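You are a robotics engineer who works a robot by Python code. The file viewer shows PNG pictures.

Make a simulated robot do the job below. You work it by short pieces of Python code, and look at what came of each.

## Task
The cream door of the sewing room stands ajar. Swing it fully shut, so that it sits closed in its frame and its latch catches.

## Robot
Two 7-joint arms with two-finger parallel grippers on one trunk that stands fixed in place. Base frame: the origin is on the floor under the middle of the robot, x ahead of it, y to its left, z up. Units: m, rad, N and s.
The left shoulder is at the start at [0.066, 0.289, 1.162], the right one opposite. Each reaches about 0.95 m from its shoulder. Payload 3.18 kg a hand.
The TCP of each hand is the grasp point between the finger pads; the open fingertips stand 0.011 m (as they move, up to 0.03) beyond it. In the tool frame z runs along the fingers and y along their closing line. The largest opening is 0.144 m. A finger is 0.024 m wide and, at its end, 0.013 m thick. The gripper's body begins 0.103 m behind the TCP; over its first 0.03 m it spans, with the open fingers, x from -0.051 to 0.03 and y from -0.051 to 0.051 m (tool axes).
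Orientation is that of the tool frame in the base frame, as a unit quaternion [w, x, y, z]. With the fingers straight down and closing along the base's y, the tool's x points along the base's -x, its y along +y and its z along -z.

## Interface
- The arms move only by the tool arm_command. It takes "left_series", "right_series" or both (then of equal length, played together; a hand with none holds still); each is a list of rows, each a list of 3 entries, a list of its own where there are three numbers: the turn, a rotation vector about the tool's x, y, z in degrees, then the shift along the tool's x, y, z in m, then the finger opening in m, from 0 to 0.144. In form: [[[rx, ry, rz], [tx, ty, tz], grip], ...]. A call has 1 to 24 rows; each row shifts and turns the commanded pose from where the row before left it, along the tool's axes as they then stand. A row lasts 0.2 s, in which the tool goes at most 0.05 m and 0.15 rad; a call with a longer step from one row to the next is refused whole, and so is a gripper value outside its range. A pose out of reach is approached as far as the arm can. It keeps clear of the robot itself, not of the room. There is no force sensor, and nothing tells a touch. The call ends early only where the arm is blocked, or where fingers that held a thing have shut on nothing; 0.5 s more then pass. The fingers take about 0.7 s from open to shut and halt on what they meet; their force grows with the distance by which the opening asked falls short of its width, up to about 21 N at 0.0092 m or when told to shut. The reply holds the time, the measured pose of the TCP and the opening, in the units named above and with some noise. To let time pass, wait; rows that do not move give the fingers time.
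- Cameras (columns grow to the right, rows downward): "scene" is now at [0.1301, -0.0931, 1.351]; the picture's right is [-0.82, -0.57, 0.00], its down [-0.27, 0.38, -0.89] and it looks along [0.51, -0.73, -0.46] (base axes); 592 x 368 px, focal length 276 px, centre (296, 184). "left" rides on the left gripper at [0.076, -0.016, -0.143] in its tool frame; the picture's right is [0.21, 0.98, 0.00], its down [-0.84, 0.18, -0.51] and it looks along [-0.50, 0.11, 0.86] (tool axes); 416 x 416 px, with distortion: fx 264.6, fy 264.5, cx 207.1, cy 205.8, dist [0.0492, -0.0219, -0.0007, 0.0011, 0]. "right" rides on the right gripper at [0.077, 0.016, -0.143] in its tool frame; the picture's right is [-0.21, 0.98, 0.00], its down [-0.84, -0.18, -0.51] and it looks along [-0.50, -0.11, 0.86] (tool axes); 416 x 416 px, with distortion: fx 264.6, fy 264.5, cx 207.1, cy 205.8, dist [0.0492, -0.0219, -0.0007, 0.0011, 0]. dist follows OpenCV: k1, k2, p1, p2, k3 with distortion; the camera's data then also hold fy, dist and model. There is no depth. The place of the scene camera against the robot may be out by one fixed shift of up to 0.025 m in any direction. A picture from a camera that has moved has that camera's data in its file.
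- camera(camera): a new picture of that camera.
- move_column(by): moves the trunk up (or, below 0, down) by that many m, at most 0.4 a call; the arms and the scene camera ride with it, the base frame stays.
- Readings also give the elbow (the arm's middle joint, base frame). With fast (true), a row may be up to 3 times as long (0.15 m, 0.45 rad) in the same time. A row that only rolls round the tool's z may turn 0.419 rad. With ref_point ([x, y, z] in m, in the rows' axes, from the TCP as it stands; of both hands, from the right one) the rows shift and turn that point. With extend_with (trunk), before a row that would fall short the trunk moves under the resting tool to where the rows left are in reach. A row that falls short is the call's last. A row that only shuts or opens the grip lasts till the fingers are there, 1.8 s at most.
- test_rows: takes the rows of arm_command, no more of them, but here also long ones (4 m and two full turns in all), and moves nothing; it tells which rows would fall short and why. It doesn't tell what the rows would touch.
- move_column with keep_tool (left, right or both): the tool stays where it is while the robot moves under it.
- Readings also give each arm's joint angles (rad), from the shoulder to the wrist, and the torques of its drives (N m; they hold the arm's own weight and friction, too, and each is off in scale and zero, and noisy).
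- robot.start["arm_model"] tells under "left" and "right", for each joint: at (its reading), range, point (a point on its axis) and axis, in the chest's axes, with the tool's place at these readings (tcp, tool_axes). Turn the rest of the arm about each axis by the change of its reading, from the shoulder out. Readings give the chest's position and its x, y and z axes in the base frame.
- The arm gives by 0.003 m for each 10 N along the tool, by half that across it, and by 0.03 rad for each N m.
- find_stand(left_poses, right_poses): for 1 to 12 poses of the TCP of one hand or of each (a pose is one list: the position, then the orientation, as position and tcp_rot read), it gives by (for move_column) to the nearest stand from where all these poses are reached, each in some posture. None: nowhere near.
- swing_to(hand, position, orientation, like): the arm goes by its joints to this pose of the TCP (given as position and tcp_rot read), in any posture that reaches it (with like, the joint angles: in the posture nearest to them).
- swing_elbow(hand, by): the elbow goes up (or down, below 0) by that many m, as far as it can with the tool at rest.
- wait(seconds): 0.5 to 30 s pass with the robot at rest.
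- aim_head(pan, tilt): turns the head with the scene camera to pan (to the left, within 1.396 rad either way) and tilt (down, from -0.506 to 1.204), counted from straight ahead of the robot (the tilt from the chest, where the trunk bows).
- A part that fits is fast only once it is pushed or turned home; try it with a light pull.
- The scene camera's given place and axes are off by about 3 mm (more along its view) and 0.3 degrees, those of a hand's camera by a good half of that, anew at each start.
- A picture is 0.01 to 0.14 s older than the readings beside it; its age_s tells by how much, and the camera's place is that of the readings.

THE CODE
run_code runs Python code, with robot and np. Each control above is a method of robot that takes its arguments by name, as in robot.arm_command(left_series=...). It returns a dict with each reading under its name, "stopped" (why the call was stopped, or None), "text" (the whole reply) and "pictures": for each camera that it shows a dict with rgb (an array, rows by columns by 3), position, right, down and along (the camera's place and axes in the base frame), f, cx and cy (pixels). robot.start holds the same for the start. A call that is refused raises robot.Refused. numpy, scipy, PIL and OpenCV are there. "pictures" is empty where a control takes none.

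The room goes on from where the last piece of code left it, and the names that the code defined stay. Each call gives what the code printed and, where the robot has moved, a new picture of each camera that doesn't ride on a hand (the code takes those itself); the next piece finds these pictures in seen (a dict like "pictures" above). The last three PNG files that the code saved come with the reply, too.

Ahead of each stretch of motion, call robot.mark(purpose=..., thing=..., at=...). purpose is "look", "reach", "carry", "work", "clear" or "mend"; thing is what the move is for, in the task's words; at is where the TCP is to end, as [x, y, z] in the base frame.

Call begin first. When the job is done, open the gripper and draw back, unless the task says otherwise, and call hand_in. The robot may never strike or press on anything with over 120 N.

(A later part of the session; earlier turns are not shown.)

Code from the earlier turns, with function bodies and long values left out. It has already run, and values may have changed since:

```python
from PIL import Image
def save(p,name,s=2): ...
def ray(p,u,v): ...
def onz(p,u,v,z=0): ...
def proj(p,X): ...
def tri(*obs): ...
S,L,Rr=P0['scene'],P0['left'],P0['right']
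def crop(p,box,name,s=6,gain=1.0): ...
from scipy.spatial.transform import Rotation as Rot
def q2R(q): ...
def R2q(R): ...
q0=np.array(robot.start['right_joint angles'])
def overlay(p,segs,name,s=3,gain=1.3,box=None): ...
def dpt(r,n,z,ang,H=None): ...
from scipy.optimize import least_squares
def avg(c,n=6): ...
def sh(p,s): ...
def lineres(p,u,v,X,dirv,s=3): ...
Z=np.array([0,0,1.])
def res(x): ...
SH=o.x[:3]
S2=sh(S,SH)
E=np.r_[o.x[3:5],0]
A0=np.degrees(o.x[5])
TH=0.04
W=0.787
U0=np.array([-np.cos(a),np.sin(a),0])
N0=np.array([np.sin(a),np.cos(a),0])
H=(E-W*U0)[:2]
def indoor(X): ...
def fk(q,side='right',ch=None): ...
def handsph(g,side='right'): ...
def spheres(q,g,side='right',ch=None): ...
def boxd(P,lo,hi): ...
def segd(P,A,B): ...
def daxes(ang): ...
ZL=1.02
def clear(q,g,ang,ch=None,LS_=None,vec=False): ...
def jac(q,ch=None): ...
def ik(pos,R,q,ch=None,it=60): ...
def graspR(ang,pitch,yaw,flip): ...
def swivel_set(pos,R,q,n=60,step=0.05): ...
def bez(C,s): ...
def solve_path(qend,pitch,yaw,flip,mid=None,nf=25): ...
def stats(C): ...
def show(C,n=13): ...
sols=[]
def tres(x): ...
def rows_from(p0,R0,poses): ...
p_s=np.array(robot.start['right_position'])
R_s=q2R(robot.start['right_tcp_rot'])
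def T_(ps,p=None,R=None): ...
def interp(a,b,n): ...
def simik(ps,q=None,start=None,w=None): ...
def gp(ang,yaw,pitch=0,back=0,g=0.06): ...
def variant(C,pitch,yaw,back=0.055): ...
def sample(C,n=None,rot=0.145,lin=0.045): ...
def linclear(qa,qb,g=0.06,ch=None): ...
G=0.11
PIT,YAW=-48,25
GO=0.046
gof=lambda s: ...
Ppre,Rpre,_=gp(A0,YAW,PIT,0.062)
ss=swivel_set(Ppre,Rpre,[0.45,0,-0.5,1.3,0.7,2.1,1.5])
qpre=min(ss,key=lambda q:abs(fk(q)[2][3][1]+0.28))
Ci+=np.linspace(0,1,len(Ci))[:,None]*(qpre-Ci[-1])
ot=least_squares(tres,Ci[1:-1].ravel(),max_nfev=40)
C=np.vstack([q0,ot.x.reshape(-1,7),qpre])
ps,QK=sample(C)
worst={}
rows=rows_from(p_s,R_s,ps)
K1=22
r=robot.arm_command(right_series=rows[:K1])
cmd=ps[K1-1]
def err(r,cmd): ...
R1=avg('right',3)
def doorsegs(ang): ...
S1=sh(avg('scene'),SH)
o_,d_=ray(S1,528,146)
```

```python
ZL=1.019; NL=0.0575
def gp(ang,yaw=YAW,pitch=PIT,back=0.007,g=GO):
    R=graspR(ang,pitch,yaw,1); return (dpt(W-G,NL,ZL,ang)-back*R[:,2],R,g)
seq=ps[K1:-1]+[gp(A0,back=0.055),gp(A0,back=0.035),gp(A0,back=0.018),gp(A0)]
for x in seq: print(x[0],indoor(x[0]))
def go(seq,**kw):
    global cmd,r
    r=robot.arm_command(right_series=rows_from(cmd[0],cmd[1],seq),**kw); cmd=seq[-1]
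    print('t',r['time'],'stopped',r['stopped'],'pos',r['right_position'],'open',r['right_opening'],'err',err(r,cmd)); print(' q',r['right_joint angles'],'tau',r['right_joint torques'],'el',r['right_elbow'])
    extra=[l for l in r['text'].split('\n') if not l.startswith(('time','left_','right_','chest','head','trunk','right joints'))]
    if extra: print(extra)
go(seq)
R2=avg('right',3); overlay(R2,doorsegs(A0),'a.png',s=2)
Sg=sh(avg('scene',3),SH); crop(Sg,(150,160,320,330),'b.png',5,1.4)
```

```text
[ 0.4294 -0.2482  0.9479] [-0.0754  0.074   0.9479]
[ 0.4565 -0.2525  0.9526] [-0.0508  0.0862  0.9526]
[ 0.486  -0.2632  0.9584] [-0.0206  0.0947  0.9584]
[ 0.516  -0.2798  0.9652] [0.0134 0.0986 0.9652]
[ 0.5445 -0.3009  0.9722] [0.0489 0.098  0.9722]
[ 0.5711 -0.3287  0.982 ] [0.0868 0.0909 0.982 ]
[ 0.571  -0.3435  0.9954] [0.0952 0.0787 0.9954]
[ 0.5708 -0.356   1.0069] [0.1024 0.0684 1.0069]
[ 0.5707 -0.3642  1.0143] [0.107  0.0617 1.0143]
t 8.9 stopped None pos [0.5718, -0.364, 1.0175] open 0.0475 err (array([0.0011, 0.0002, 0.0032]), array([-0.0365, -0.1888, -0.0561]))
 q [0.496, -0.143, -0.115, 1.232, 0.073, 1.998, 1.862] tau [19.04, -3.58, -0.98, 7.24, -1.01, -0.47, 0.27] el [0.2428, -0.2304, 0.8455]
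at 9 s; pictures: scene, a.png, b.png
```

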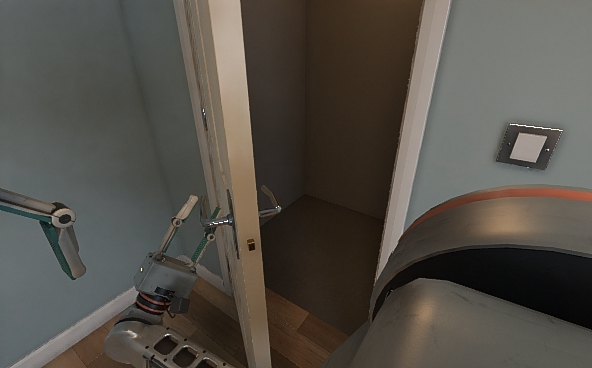

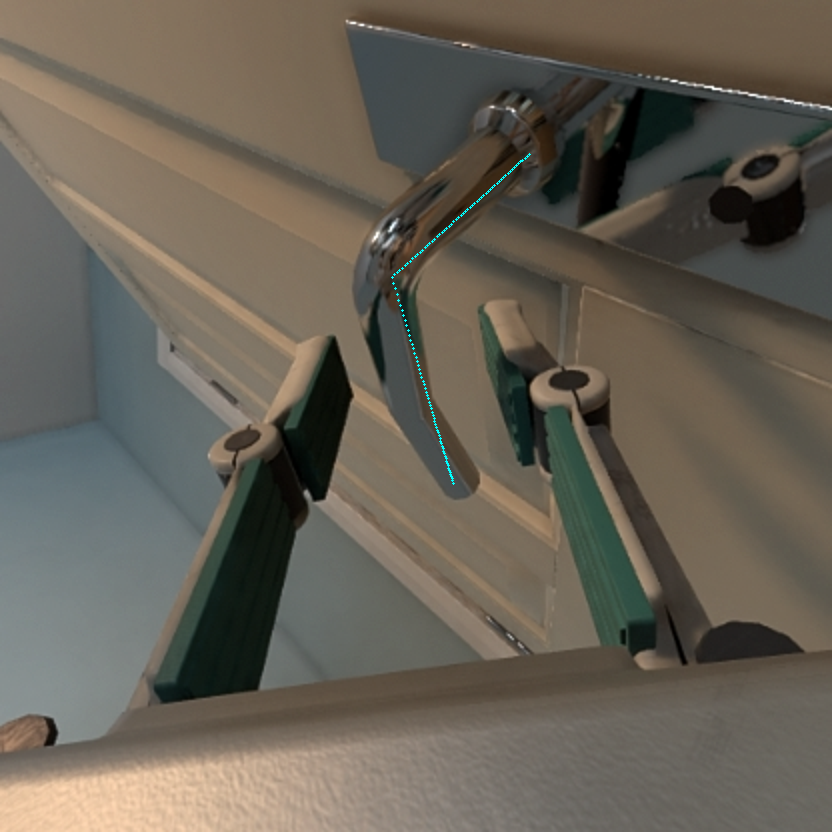

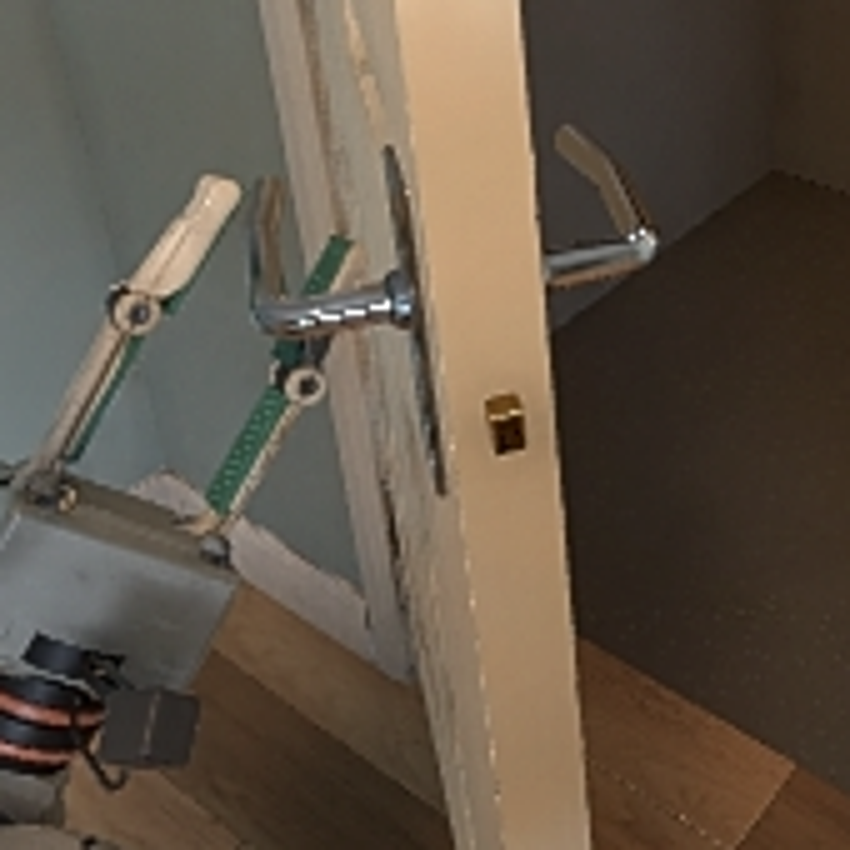

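```python
rr=robot.camera(camera='right'); print(rr['text'])
Rt=cmd[1]; print('cam expected',cmd[0]+Rt@np.array([0.077,0.016,-0.143]),R2['position'])
crop(R2,(60,150,280,335),'a.png',5,1.5)
def planar(p,u,v):
    o,d=ray(p,u,v); return o[:2],d[:2]/np.linalg.norm(d[:2]),d[2]/np.linalg.norm(d[:2]),o[2]
for nm,ob in dict(s_mid=(S2,160+224/5-.25,598/5-.25),s_low=(S2,160+342/5-.25,1340/5-.25),r_top=(R2,225/2,390/2),r_mid=(R2,507/2,637/2)).items():
    o_,d_,sl,z=planar(*ob)
    print(nm,[ (np.round(o_+d_*(y-o_[1])/d_[1],4),round(z+sl*(y-o_[1])/d_[1],3)) for y in(-0.795,-0.805)])
print('E dist',[np.linalg.norm(E[:2]-h) for h in([1.085,-0.797],[1.095,-0.805])])
```

```text
taken
cam expected [ 0.4956 -0.2453  0.9314] [ 0.4966 -0.2455  0.9332]
s_mid [(array([ 1.085, -0.795]), np.float64(1.05)), (array([ 1.0984, -0.805 ]), np.float64(1.046))]
s_low [(array([ 1.079, -0.795]), np.float64(0.234)), (array([ 1.0924, -0.805 ]), np.float64(0.218))]
r_top [(array([ 1.0833, -0.795 ]), np.float64(1.788)), (array([ 1.094, -0.805]), np.float64(1.803))]
r_mid [(array([ 1.0939, -0.795 ]), np.float64(1.059)), (array([ 1.1048, -0.805 ]), np.float64(1.061))]
E dist [np.float64(0.777130259180638), np.float64(0.7899095749220825)]
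at 9 s; pictures: a.png
```

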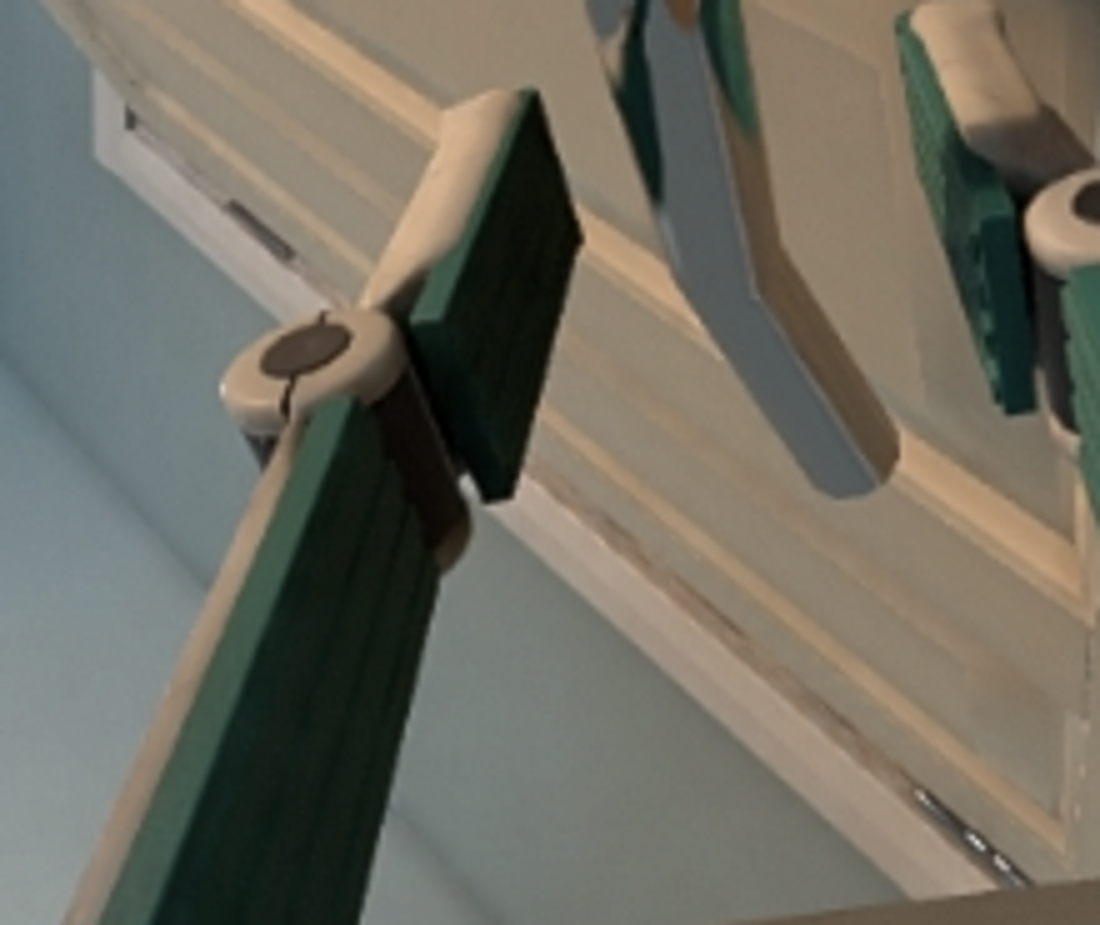

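```python
HP=np.array([1.090,-0.802,0])
g0=(cmd[0]-0.003*cmd[1][:,1],cmd[1],0.0)
def arc(ang,g=0.0,base=None):
    b=base or g0
    Rz=Rot.from_rotvec([0,0,np.radians(A0-ang)]).as_matrix(); return (HP+Rz@(b[0]-HP),Rz@b[1],g)
def dpt(r_,n_,z,ang):
    X=np.r_[H,0]+r_*U0+n_*N0+z*Z; Rz=Rot.from_rotvec([0,0,np.radians(A0-ang)]).as_matrix(); return HP+Rz@(X-HP)
print(arc(0)[0],dpt(W,0,1,0))
st=np.array([0.4,0.75]+[1]*10+[0.8,0.6,0.4]); angs=A0-np.cumsum(st)/st.sum()*(A0-4.2)
seq=[(g0[0],g0[1],0.032),g0]+[arc(a) for a in angs]
tx=T_(seq+[arc(2),arc(0),arc(-1)],cmd[0],cmd[1]); print(tx); assert tx.startswith('every')
go(seq[:2])
Rg=avg('right',3); save(Rg,'a.png')
assert 0.008<r['right_opening']<0.028
robot.mark(purpose='work',thing='the cream door',at=[float(v) for v in arc(0)[0]])
go(seq[2:])
R3=avg('right',3); overlay(R3,doorsegs(4.2),'b.png',s=2)
S3=sh(avg('scene',4),SH); overlay(S3,doorsegs(4.2),'c.png',s=6,box=(310,60,470,240))
```

```text
[ 0.413  -0.7451  1.0163] [ 0.3059 -0.8091  1.    ]
every row is in reach
t 9.7 stopped None pos [0.5718, -0.3617, 1.0175] open 0.0155 err (array([-0.0002,  0.0006,  0.0012]), array([-0.1348, -0.4017,  0.4882]))
 q [0.497, -0.141, -0.12, 1.232, 0.077, 1.995, 1.868] tau [21.11, -2.85, -0.41, 6.93, -1.07, -0.7, 0.0] el [0.2397, -0.2349, 0.8456]
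t 13.3 stopped None pos [0.4204, -0.6967, 1.0171] open 0.015 err (array([ 0.0014, -0.001 ,  0.0008]), array([-0.3274, -0.342 ,  0.7975]))
 q [-0.33, 0.798, 0.113, 1.826, 1.045, 1.623, 2.637] tau [5.92, 14.29, 9.49, 4.59, -1.36, 0.68, -0.06] el [-0.0066, -0.5536, 0.9188]
at 13 s; pictures: scene, a.png, b.png, c.png
```

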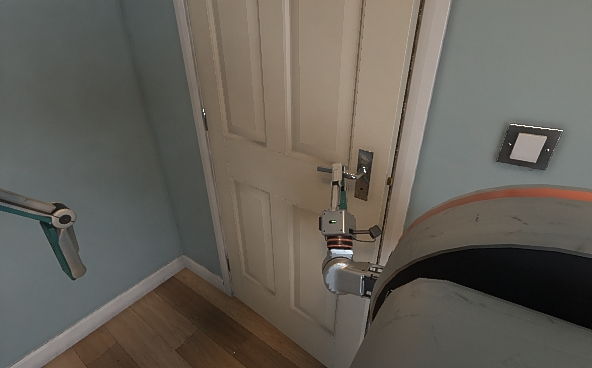

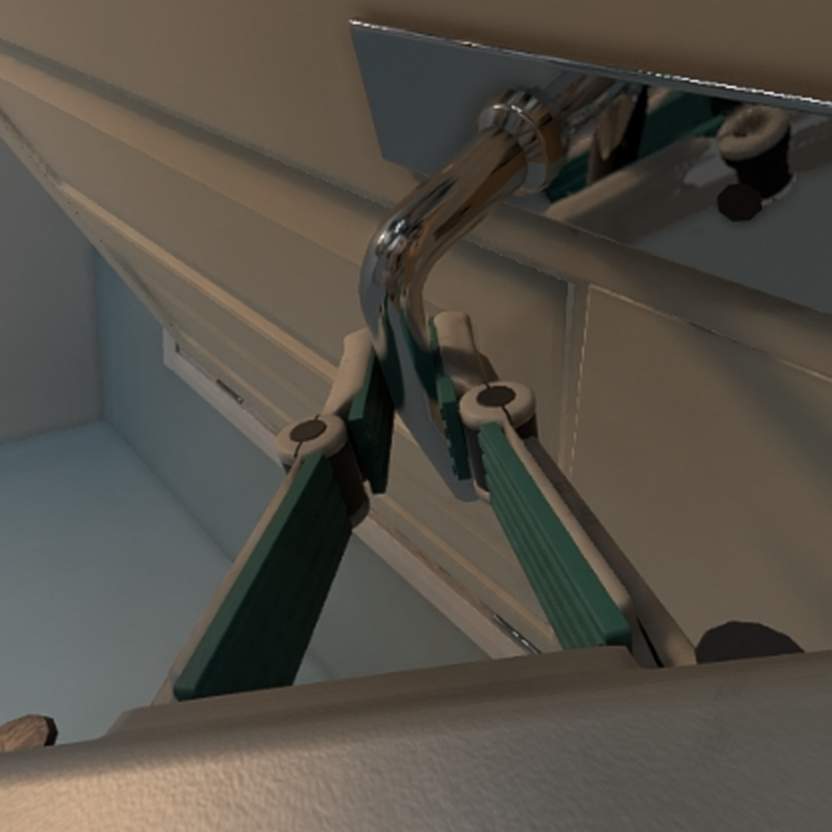

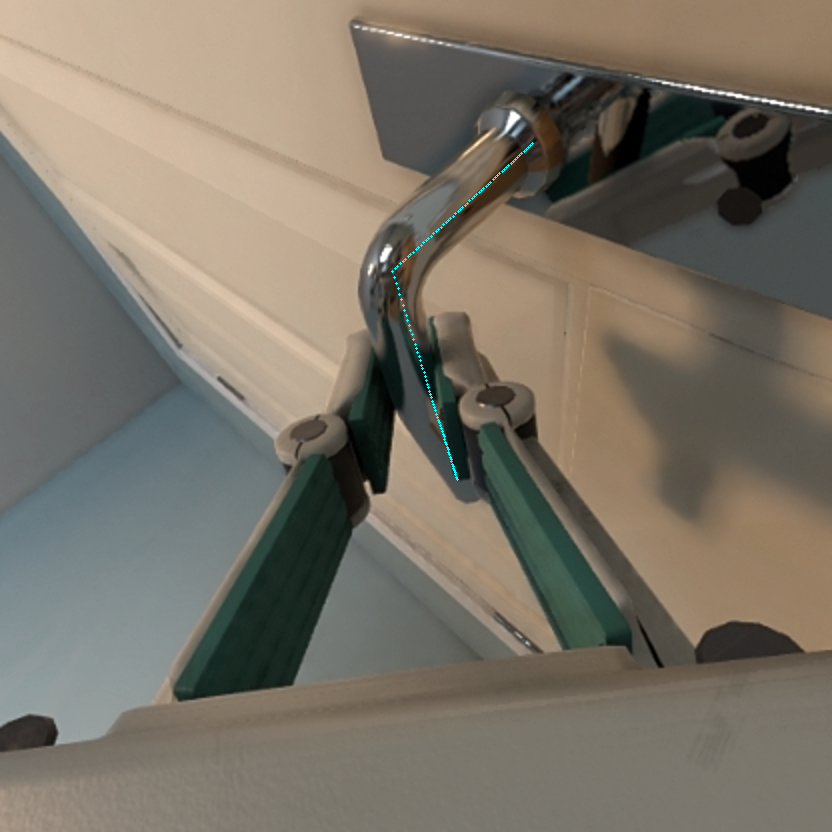

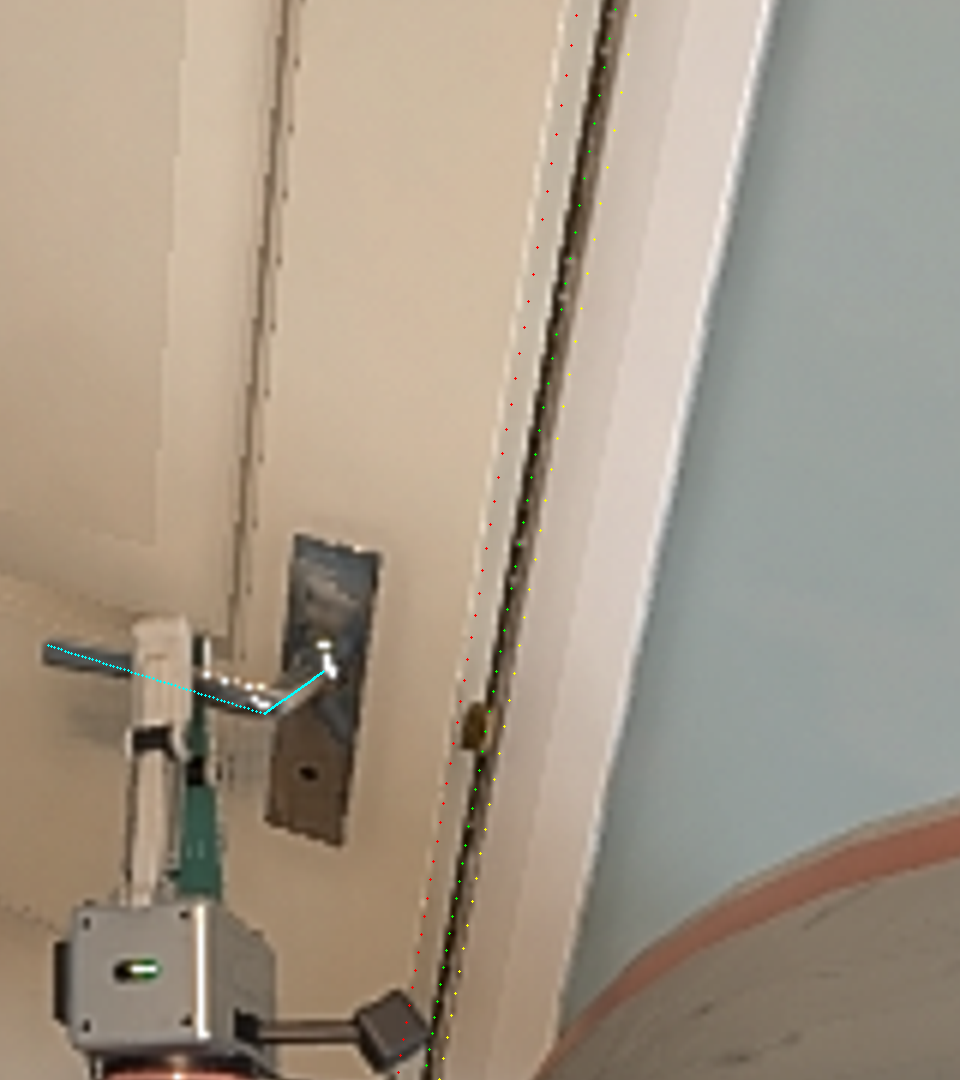

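```python
def door_ang(r):
    a=np.array(r['right_position'])-HP; b=g0[0]-HP
    return A0-np.degrees(np.arctan2(a[1],a[0])-np.arctan2(b[1],b[0]))
def force(r,ref):
    J=jac(np.array(r['right_joint angles']))[2]; dt=np.array(r['right_joint torques'])-np.array(ref['right_joint torques'])
    w=np.array([1,1,1,1,2,2,2.]); return np.linalg.lstsq(J[:3].T*w[:,None],dt*w,rcond=None)[0]
rfree=r
go([arc(a) for a in(3.3,2.5,1.9,1.4,1.0)]); print('ang',door_ang(r),'F',force(r,rfree))
if err(r,cmd)[0][1]<0.003 and abs(r['right_opening']-0.015)<0.002 and force(r,rfree)[1]>-22:
    go([arc(a) for a in(0.6,0.25,0.0)]); print('ang',door_ang(r),'F',force(r,rfree))
R4=avg('right',3); overlay(R4,doorsegs(door_ang(r)),'b.png',s=2)
S4=sh(avg('scene',4),SH); overlay(S4,[],'c.png',s=6,box=(310,60,470,240))
```

```text
t 14.7 stopped None pos [0.4169, -0.7251, 1.0171] open 0.0144 err (array([0.0028, 0.0082, 0.0008]), array([-0.3521, -0.0824,  1.0956]))
 q [-0.405, 0.88, 0.15, 1.775, 1.087, 1.62, 2.77] tau [4.78, 15.06, 14.64, -1.31, 2.2, 2.71, 0.07] el [-0.0135, -0.5706, 0.9447]
ang 1.7130404909811148 F [  0.9907 -19.6802   0.5808]
at 15 s; pictures: scene, b.png, c.png
```

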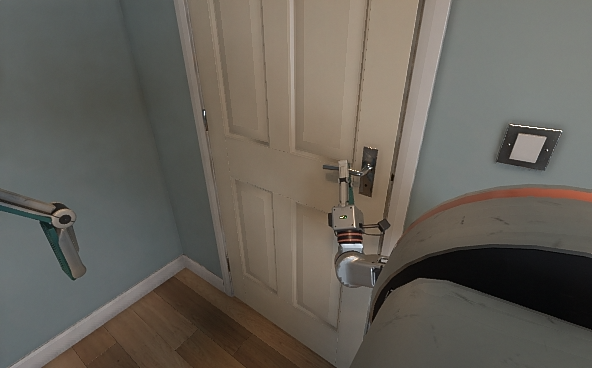

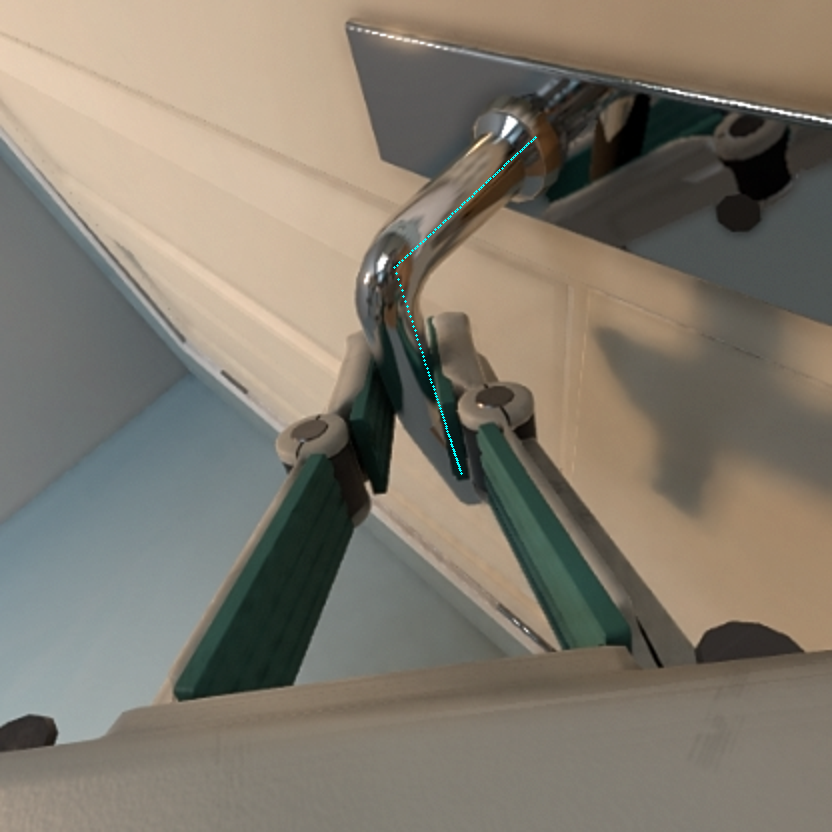

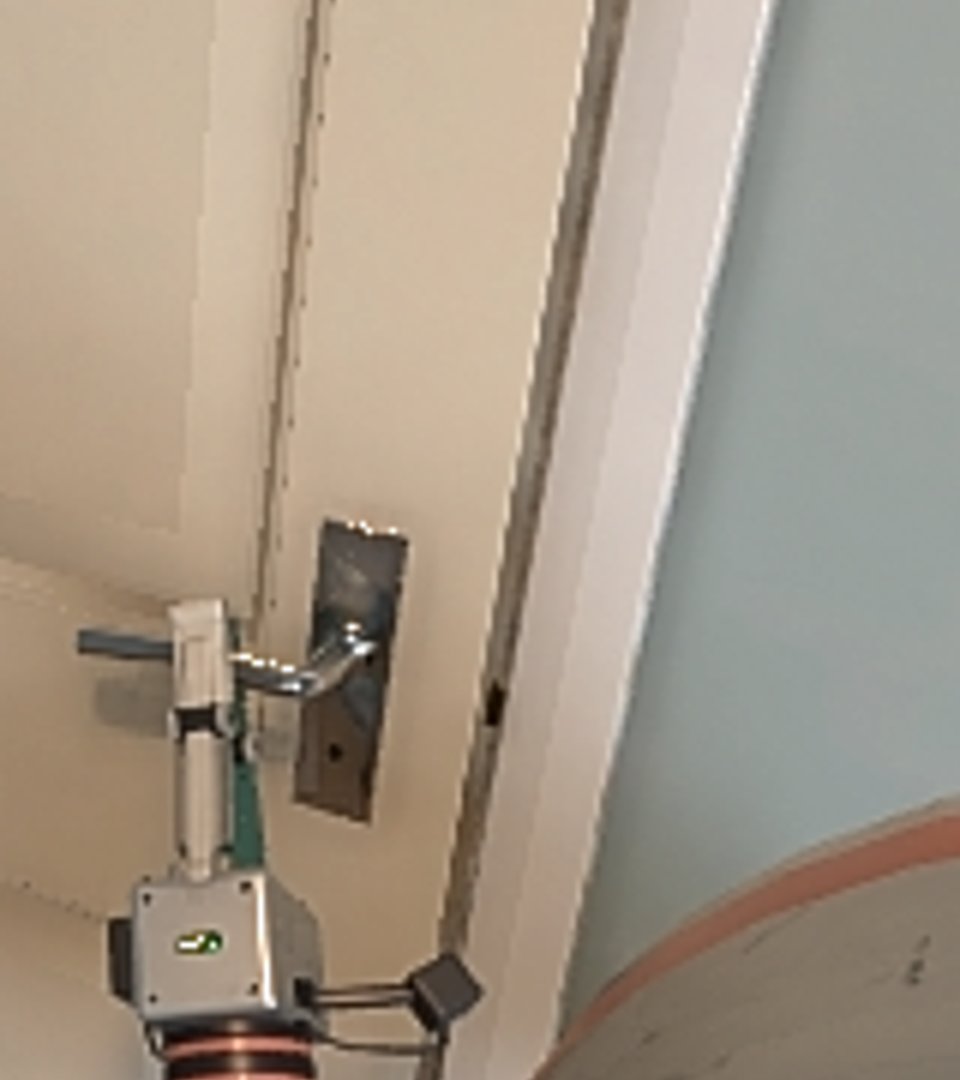

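```python
SP0=dpt(W-0.065,0,1.0205,A0)
def lev(ang,th,g=0.0):
    Rn=Rot.from_rotvec(N0*np.radians(th)).as_matrix()
    return arc(ang,g,(SP0+Rn@(g0[0]-SP0),Rn@g0[1]))
seq=[lev(1.7,t) for t in(3,8,14,20,26,32,38,44)]+[lev(a,44) for a in(1,0,-0.4)]+[lev(-0.4,t) for t in(36,28,20,12,6,0)]
print(T_(seq,cmd[0],cmd[1]))
for (q,e),x in zip(simik(seq,r['right_joint angles'],cmd),seq): 
    c=clear(q,0.016,0); print(np.round(q,2),round(e,4),np.round(fk(q)[2][3],3),x[0],c['wall'],c['door'])
```

```text
every row is in reach
[-0.43  0.87  0.17  1.81  1.13  1.6   2.7 ] 0.0 [-0.019 -0.572  0.946] [ 0.4147 -0.725   1.0141] 0.092 0.049
[-0.51  0.9   0.21  1.86  1.2   1.55  2.66] 0.0001 [-0.031 -0.579  0.96 ] [ 0.414  -0.725   1.0105] 0.09 0.049
[-0.61  0.93  0.26  1.91  1.28  1.5   2.61] 0.0 [-0.045 -0.585  0.978] [ 0.4127 -0.725   1.0062] 0.087 0.049
[-0.71  0.95  0.32  1.97  1.37  1.45  2.55] 0.0 [-0.058 -0.591  0.997] [ 0.411  -0.7249  1.0022] 0.086 0.049
[-0.82  0.97  0.4   2.02  1.47  1.39  2.5 ] 0.0 [-0.069 -0.596  1.015] [ 0.4089 -0.7249  0.9983] 0.083 0.049
[-0.92  0.97  0.48  2.07  1.57  1.33  2.44] 0.0 [-0.08  -0.599  1.033] [ 0.4064 -0.7248  0.9947] 0.079 0.049
[-1.02  0.98  0.56  2.12  1.68  1.27  2.37] 0.0 [-0.09 -0.6   1.05] [ 0.4035 -0.7247  0.9913] 0.076 0.049
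[-1.11  0.97  0.65  2.17  1.81  1.21  2.29] 0.0 [-0.1   -0.601  1.067] [ 0.4003 -0.7246  0.9883] 0.072 0.049
[-1.12  0.96  0.68  2.15  1.8   1.16  2.34] 0.0 [-0.103 -0.6    1.069] [ 0.3994 -0.733   0.9883] 0.065 0.041
[-1.12  0.95  0.7   2.11  1.8   1.08  2.4 ] 0.0001 [-0.108 -0.597  1.067] [ 0.3983 -0.7451  0.9883] 0.053 0.029
[-1.12  0.94  0.71  2.1   1.8   1.05  2.43] 0.0 [-0.11  -0.596  1.067] [ 0.3979 -0.7499  0.9883] 0.048 0.024
[-1.    0.94  0.6   2.04  1.64  1.14  2.54] 0.0 [-0.098 -0.594  1.043] [ 0.4021 -0.7499  0.9924] 0.052 0.024
[-0.87  0.93  0.49  1.97  1.49  1.23  2.63] 0.0 [-0.083 -0.591  1.019] [ 0.4057 -0.7499  0.997 ] 0.056 0.024
[-0.73  0.92  0.4   1.91  1.37  1.32  2.7 ] 0.0 [-0.067 -0.587  0.995] [ 0.4086 -0.7498  1.0022] 0.057 0.024
[-0.6   0.9   0.32  1.84  1.25  1.41  2.77] 0.0 [-0.049 -0.58   0.972] [ 0.4108 -0.7498  1.0076] 0.06 0.024
[-0.51  0.87  0.26  1.79  1.17  1.47  2.82] 0.0 [-0.034 -0.574  0.955] [ 0.4119 -0.7498  1.0119] 0.062 0.024
[-0.41  0.85  0.22  1.73  1.1   1.52  2.87] 0.0 [-0.018 -0.567  0.939] [ 0.4126 -0.7498  1.0163] 0.062 0.024
at 15 s; pictures: scene
```

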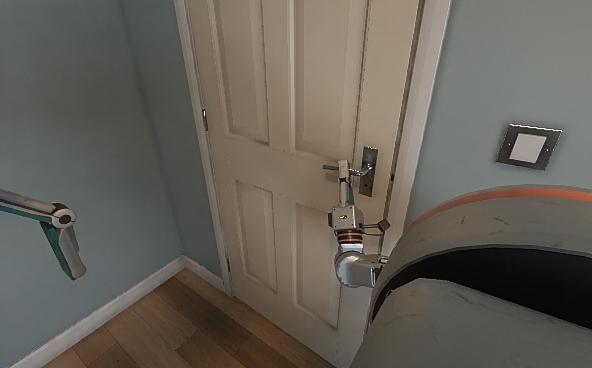

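```python
robot.mark(purpose='work',thing='handle and latch of the cream door',at=[float(v) for v in lev(0,30)[0]])
go([lev(1.45,3),lev(1.45,8),lev(1.45,14)]); print('F',force(r,rfree))
R5=avg('right',3); save(R5,'b.png')
S5=sh(avg('scene',4),SH); overlay(S5,[],'c.png',s=6,box=(310,60,470,240))
```

```text
t 15.8 stopped None pos [0.4143, -0.7276, 1.0075] open 0.0147 err (array([0.0019, 0.0003, 0.0013]), array([-0.0854, -0.5813,  1.0659]))
 q [-0.621, 0.946, 0.262, 1.895, 1.276, 1.503, 2.655] tau [3.01, 12.2, 9.87, 2.51, -1.03, 0.85, -0.25] el [-0.044, -0.5881, 0.9868]
F [-3.6521 -0.9882 -2.7014]
at 16 s; pictures: scene, b.png, c.png
```

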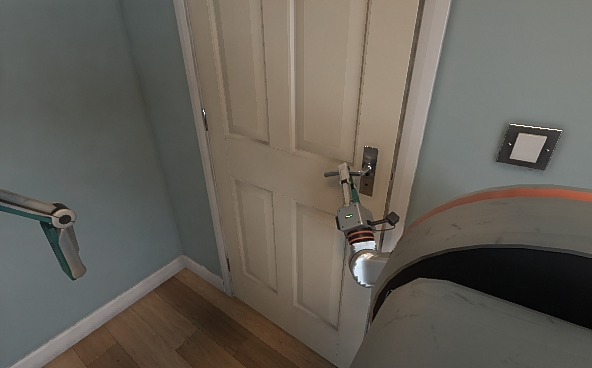

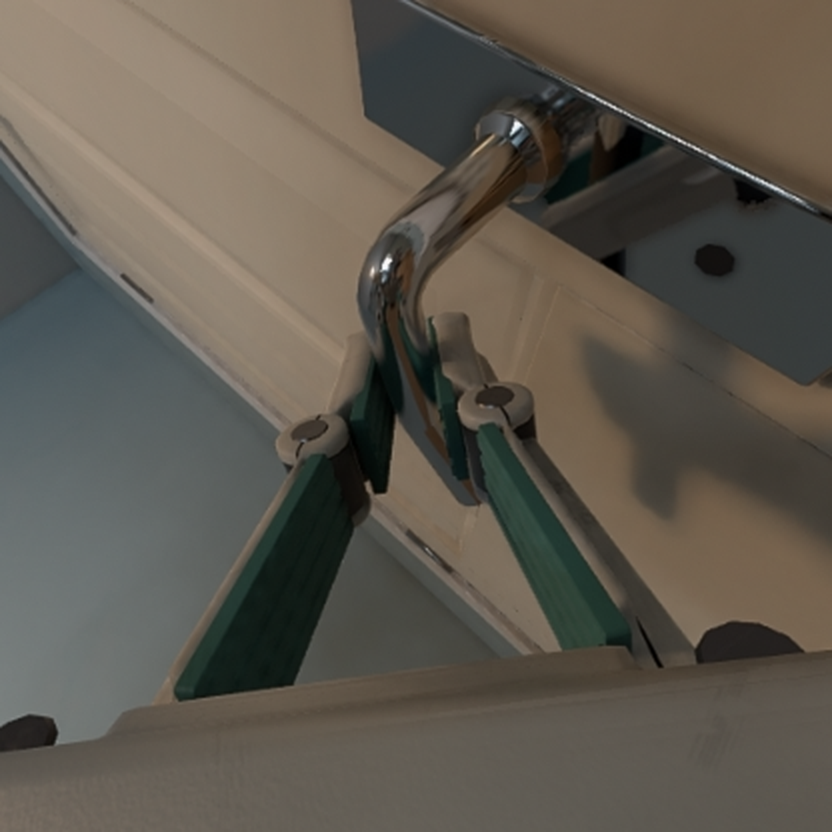

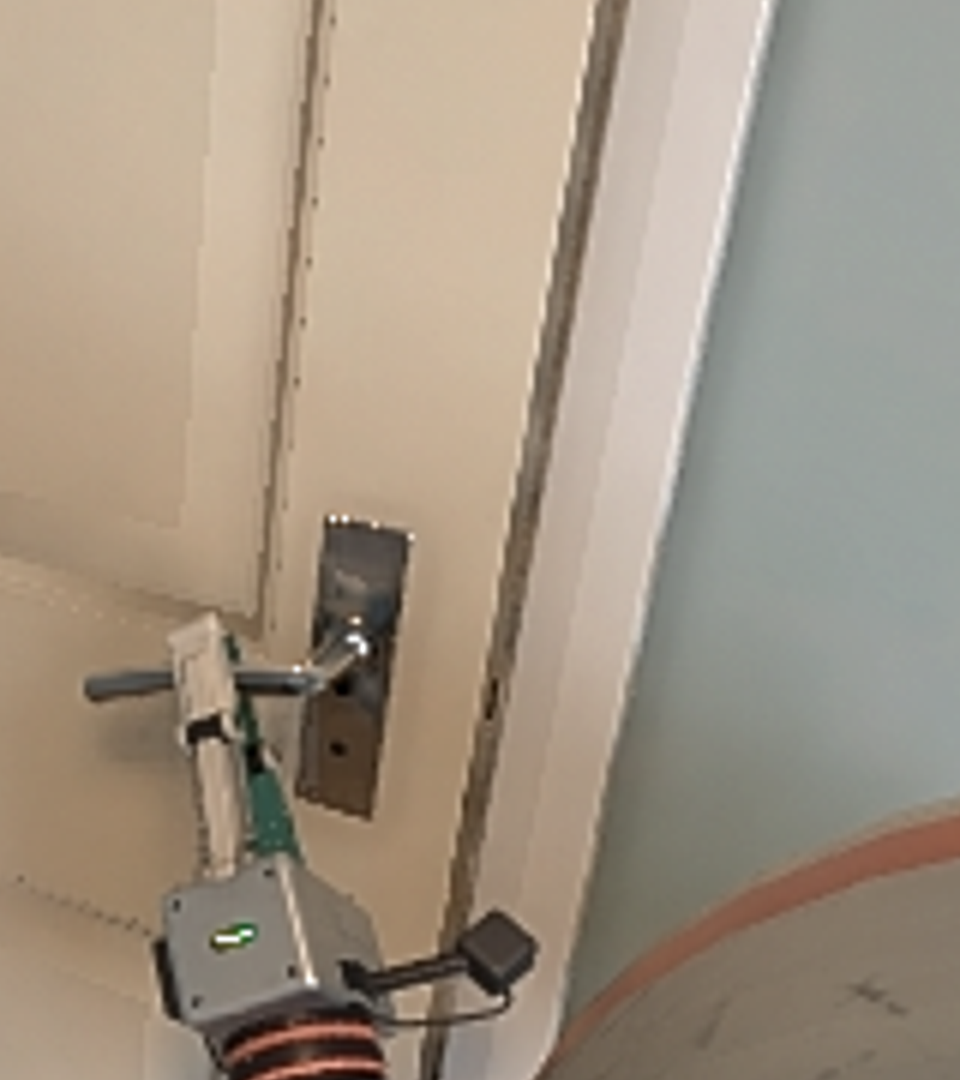

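```python
go([lev(1.4,20),lev(1.25,25),lev(0.9,28),lev(0.5,28),lev(0.2,28),lev(0.0,28)]); print('F',force(r,rfree))
ac=0.0
while err(r,cmd)[0][1]<0.003 and ac>-1.0:
    ac-=0.35; go([lev(ac,28)]); print(ac,'F',force(r,rfree))
R6=avg('right',3); save(R6,'b.png')
S6=sh(avg('scene',4),SH); overlay(S6,[],'c.png',s=6,box=(310,60,470,240))
```

```text
t 17.4 stopped None pos [0.4091, -0.7412, 0.998] open 0.0146 err (array([0.003 , 0.0039, 0.001 ]), array([ 0.2128, -0.2838,  0.7846]))
 q [-0.892, 0.974, 0.476, 1.986, 1.494, 1.295, 2.615] tau [0.76, 6.13, 12.31, -0.56, 0.02, 2.58, 0.01] el [-0.079, -0.5985, 1.0327]
F [-15.5638  -5.558   -1.4461]
at 17 s; pictures: scene, b.png, c.png
```

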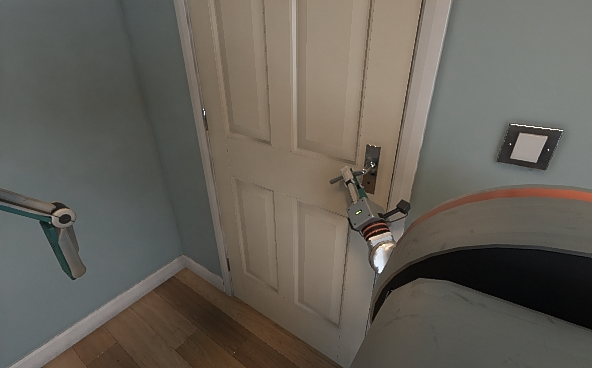

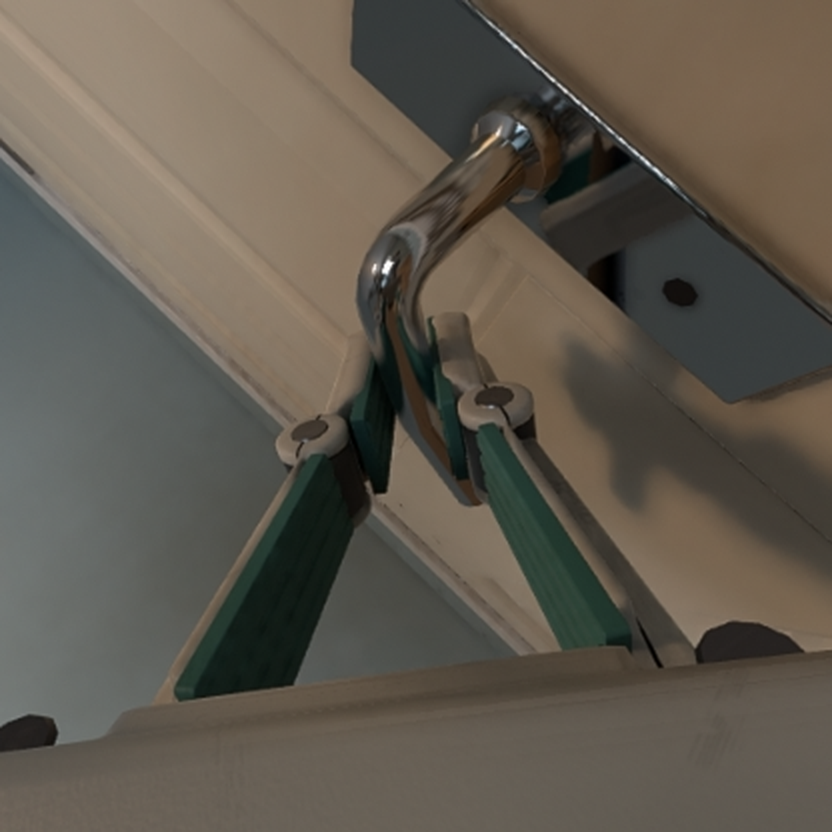

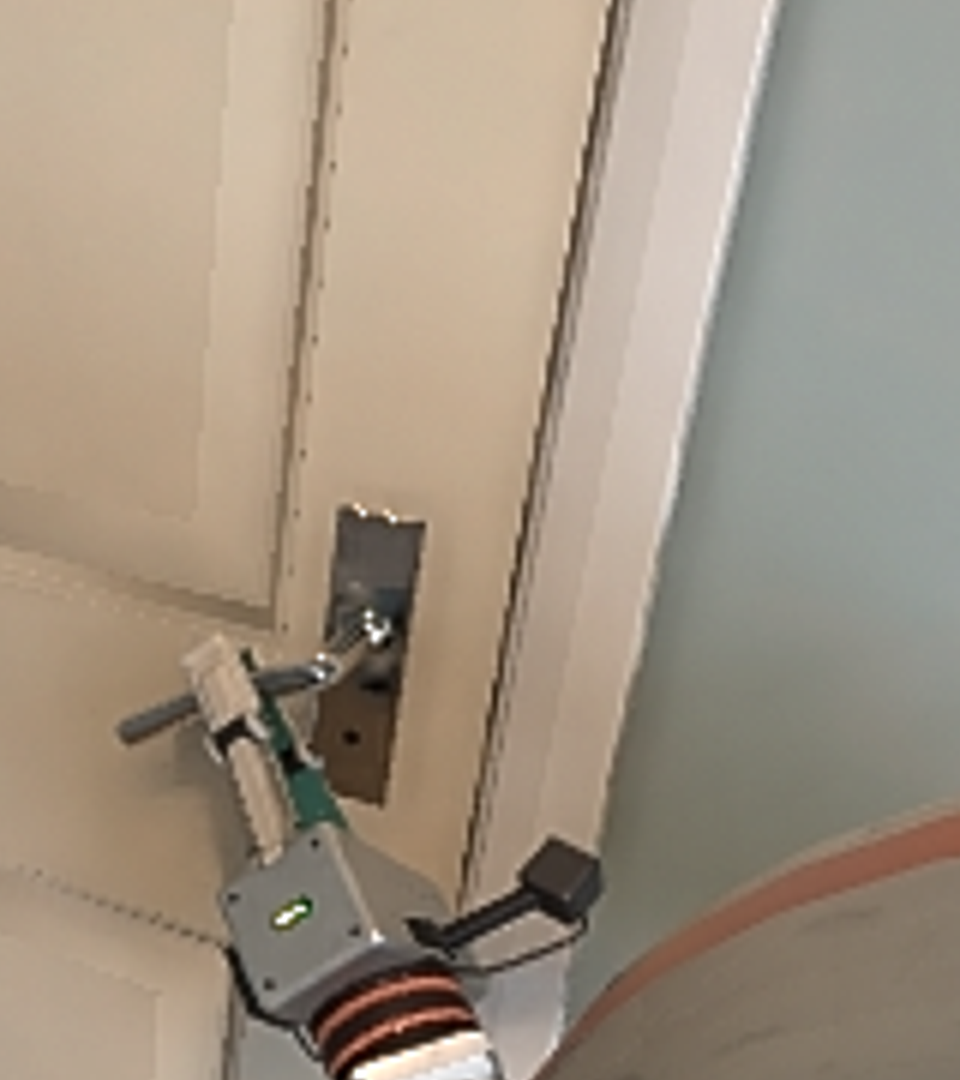

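```python
def off(x,d): return (x[0]+np.array(d),x[1],x[2])
dx=[0.0015,0,0.0]
go([off(lev(-0.3,t),dx) for t in(27,21,14,7,2,0)]); print('pressed: ang',door_ang(r),'F',force(r,rfree))
R7=avg('right',3); S7=sh(avg('scene',4),SH)
go([off(lev(a,0),dx) for a in(0.3,0.8,1.15)]); print('pulled: ang',door_ang(r),'F',force(r,rfree))
R8=avg('right',3); S8=sh(avg('scene',4),SH)
Image.fromarray(np.hstack([R7['rgb'],R8['rgb']])).resize((1664,832),Image.LANCZOS).save('a.png')
Image.fromarray(np.hstack([S7['rgb'][90:220,320:440],S8['rgb'][90:220,320:440]])).resize((1680,910),Image.BICUBIC).save('b.png')
```

```text
t 19.0 stopped None pos [0.4146, -0.7413, 1.019] open 0.0146 err (array([0.0004, 0.0073, 0.0027]), array([-0.5689, -0.3789,  0.8684]))
 q [-0.417, 0.883, 0.185, 1.731, 1.089, 1.576, 2.857] tau [5.07, 15.05, 12.6, -1.2, 2.4, 1.65, -0.01] el [-0.0149, -0.5715, 0.9481]
pressed: ang 0.3309268973083235 F [  5.8429 -19.1555  -1.7051]
t 20.2 stopped None pos [0.4148, -0.7386, 1.0172] open 0.0148 err (array([-0.001 , -0.0071,  0.0009]), array([ 0.279 , -0.5826,  0.4171]))
 q [-0.389, 0.855, 0.182, 1.754, 1.094, 1.578, 2.801] tau [4.67, 15.0, 4.23, 8.04, -3.99, -1.32, -0.16] el [-0.0116, -0.5671, 0.94]
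pulled: ang 0.5596361300256874 F [ 2.4534 14.7438 -2.6142]
at 20 s; pictures: scene, a.png, b.png
```

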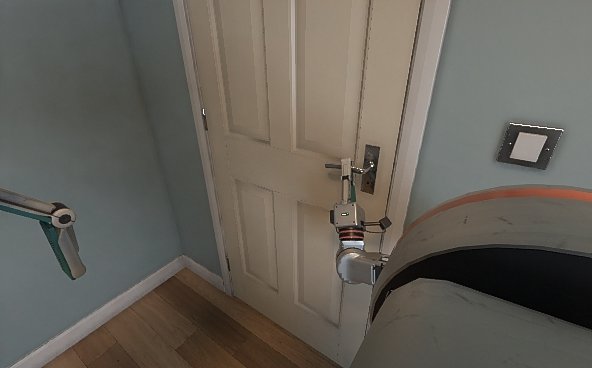

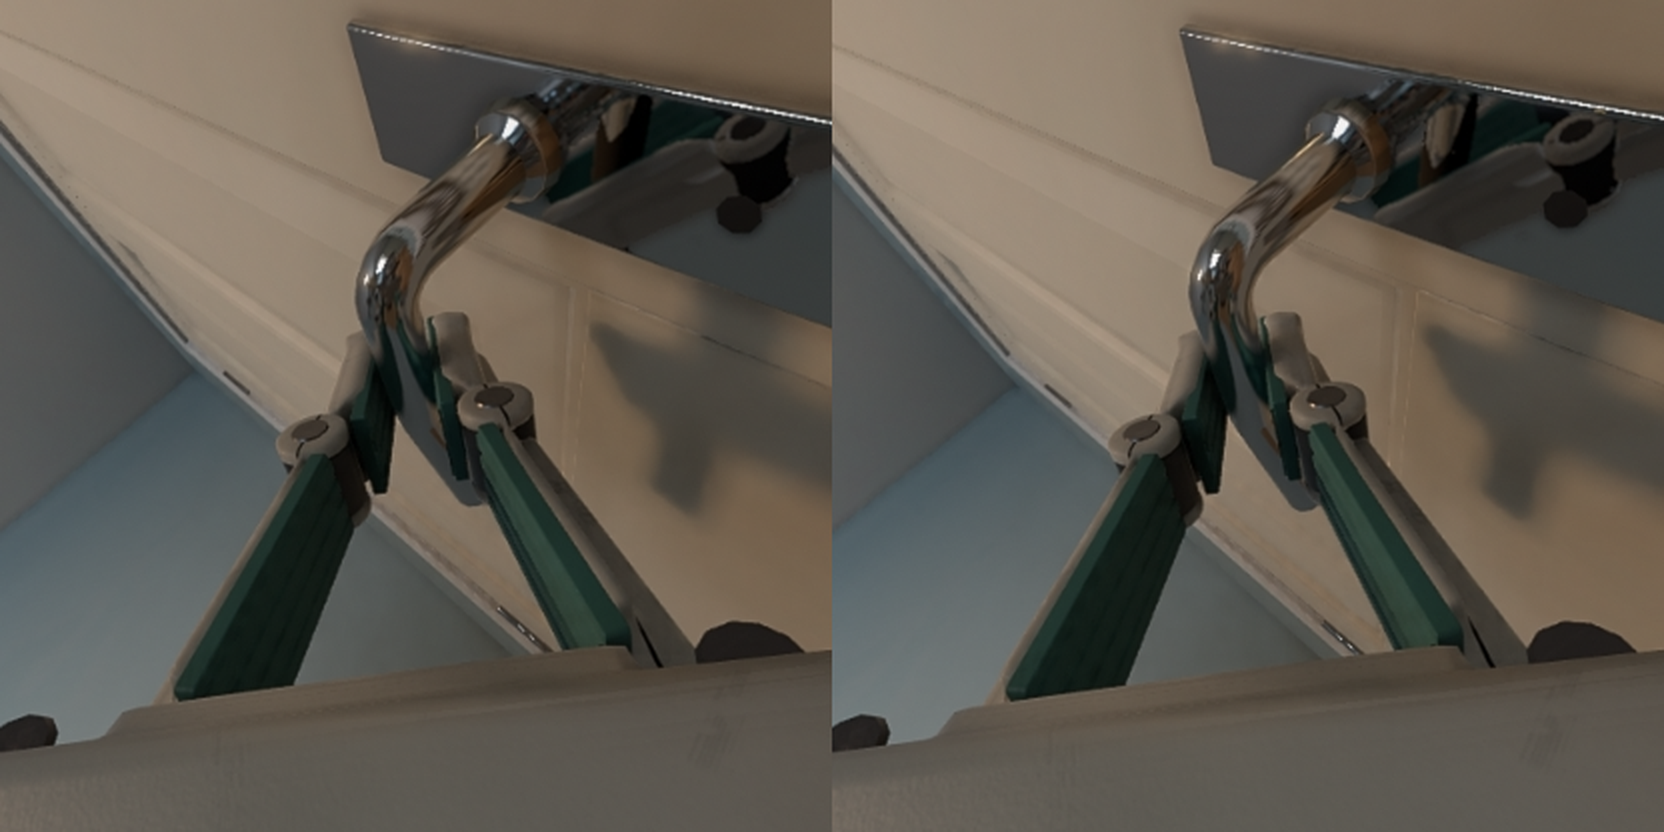

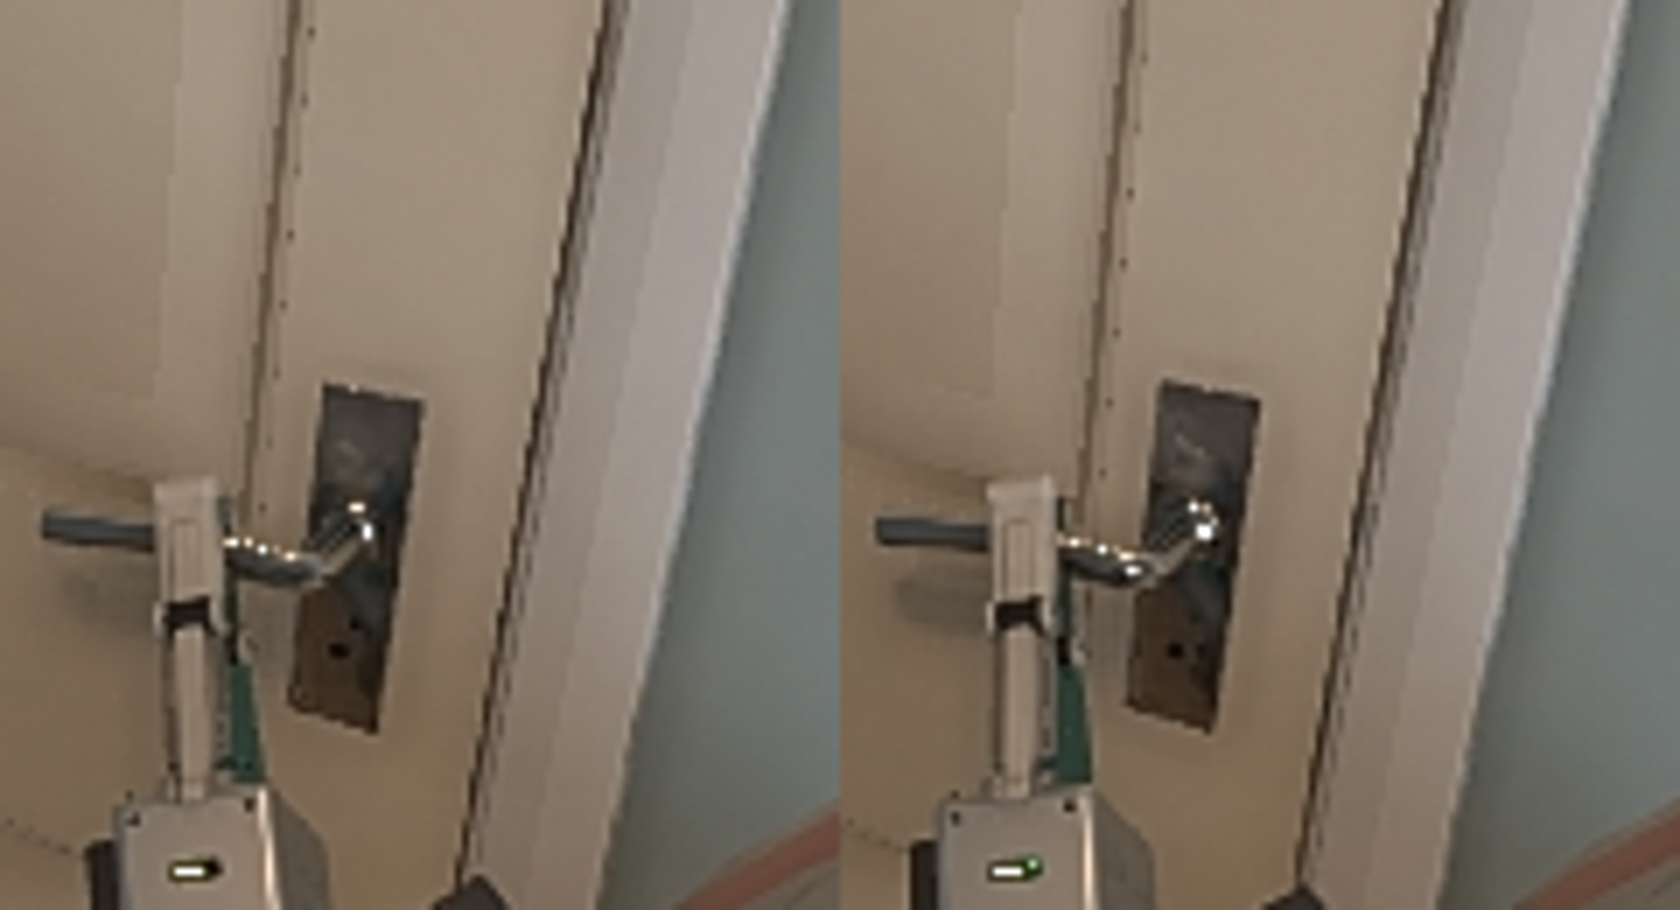

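```python
b=off(lev(0.3,0),dx); zt=b[1][:,2]
seq=[b,(b[0],b[1],0.046)]+[(b[0]-d*zt+np.array(e),b[1],g) for d,e,g in[(0.02,[0,0,0],0.046),(0.05,[0.003,0.002,0],0.046),(0.08,[0.012,0.014,0],0.07),(0.10,[0.024,0.035,0],0.11),(0.11,[0.034,0.058,0],0.144),(0.115,[0.04,0.072,0],0.144)]]
tx=T_(seq,cmd[0],cmd[1]); print(tx); assert tx.startswith('every')
robot.mark(purpose='clear',thing='handle of the cream door',at=[float(v) for v in seq[-1][0]])
go(seq)
R9=avg('right',3); save(R9,'a.png'); S9=avg('scene',4); save(S9,'b.png',3)
Image.fromarray(np.hstack([S7['rgb'][90:220,320:440],S9['rgb'][90:220,320:440]])).resize((1680,910),Image.BICUBIC).save('c.png')
```

```text
every row is in reach
t 22.6 stopped None pos [0.4072, -0.6019, 0.9421] open 0.1436 err (array([ 0.0006, -0.0023,  0.0033]), array([ 0.1234, -0.2359,  0.2318]))
 q [-0.307, 0.564, -0.031, 1.808, 0.761, 1.66, 2.662] tau [4.06, 10.48, 5.78, 5.63, -1.07, 0.24, 0.25] el [-0.0221, -0.4806, 0.8677]
at 23 s; pictures: scene, a.png, b.png, c.png
```

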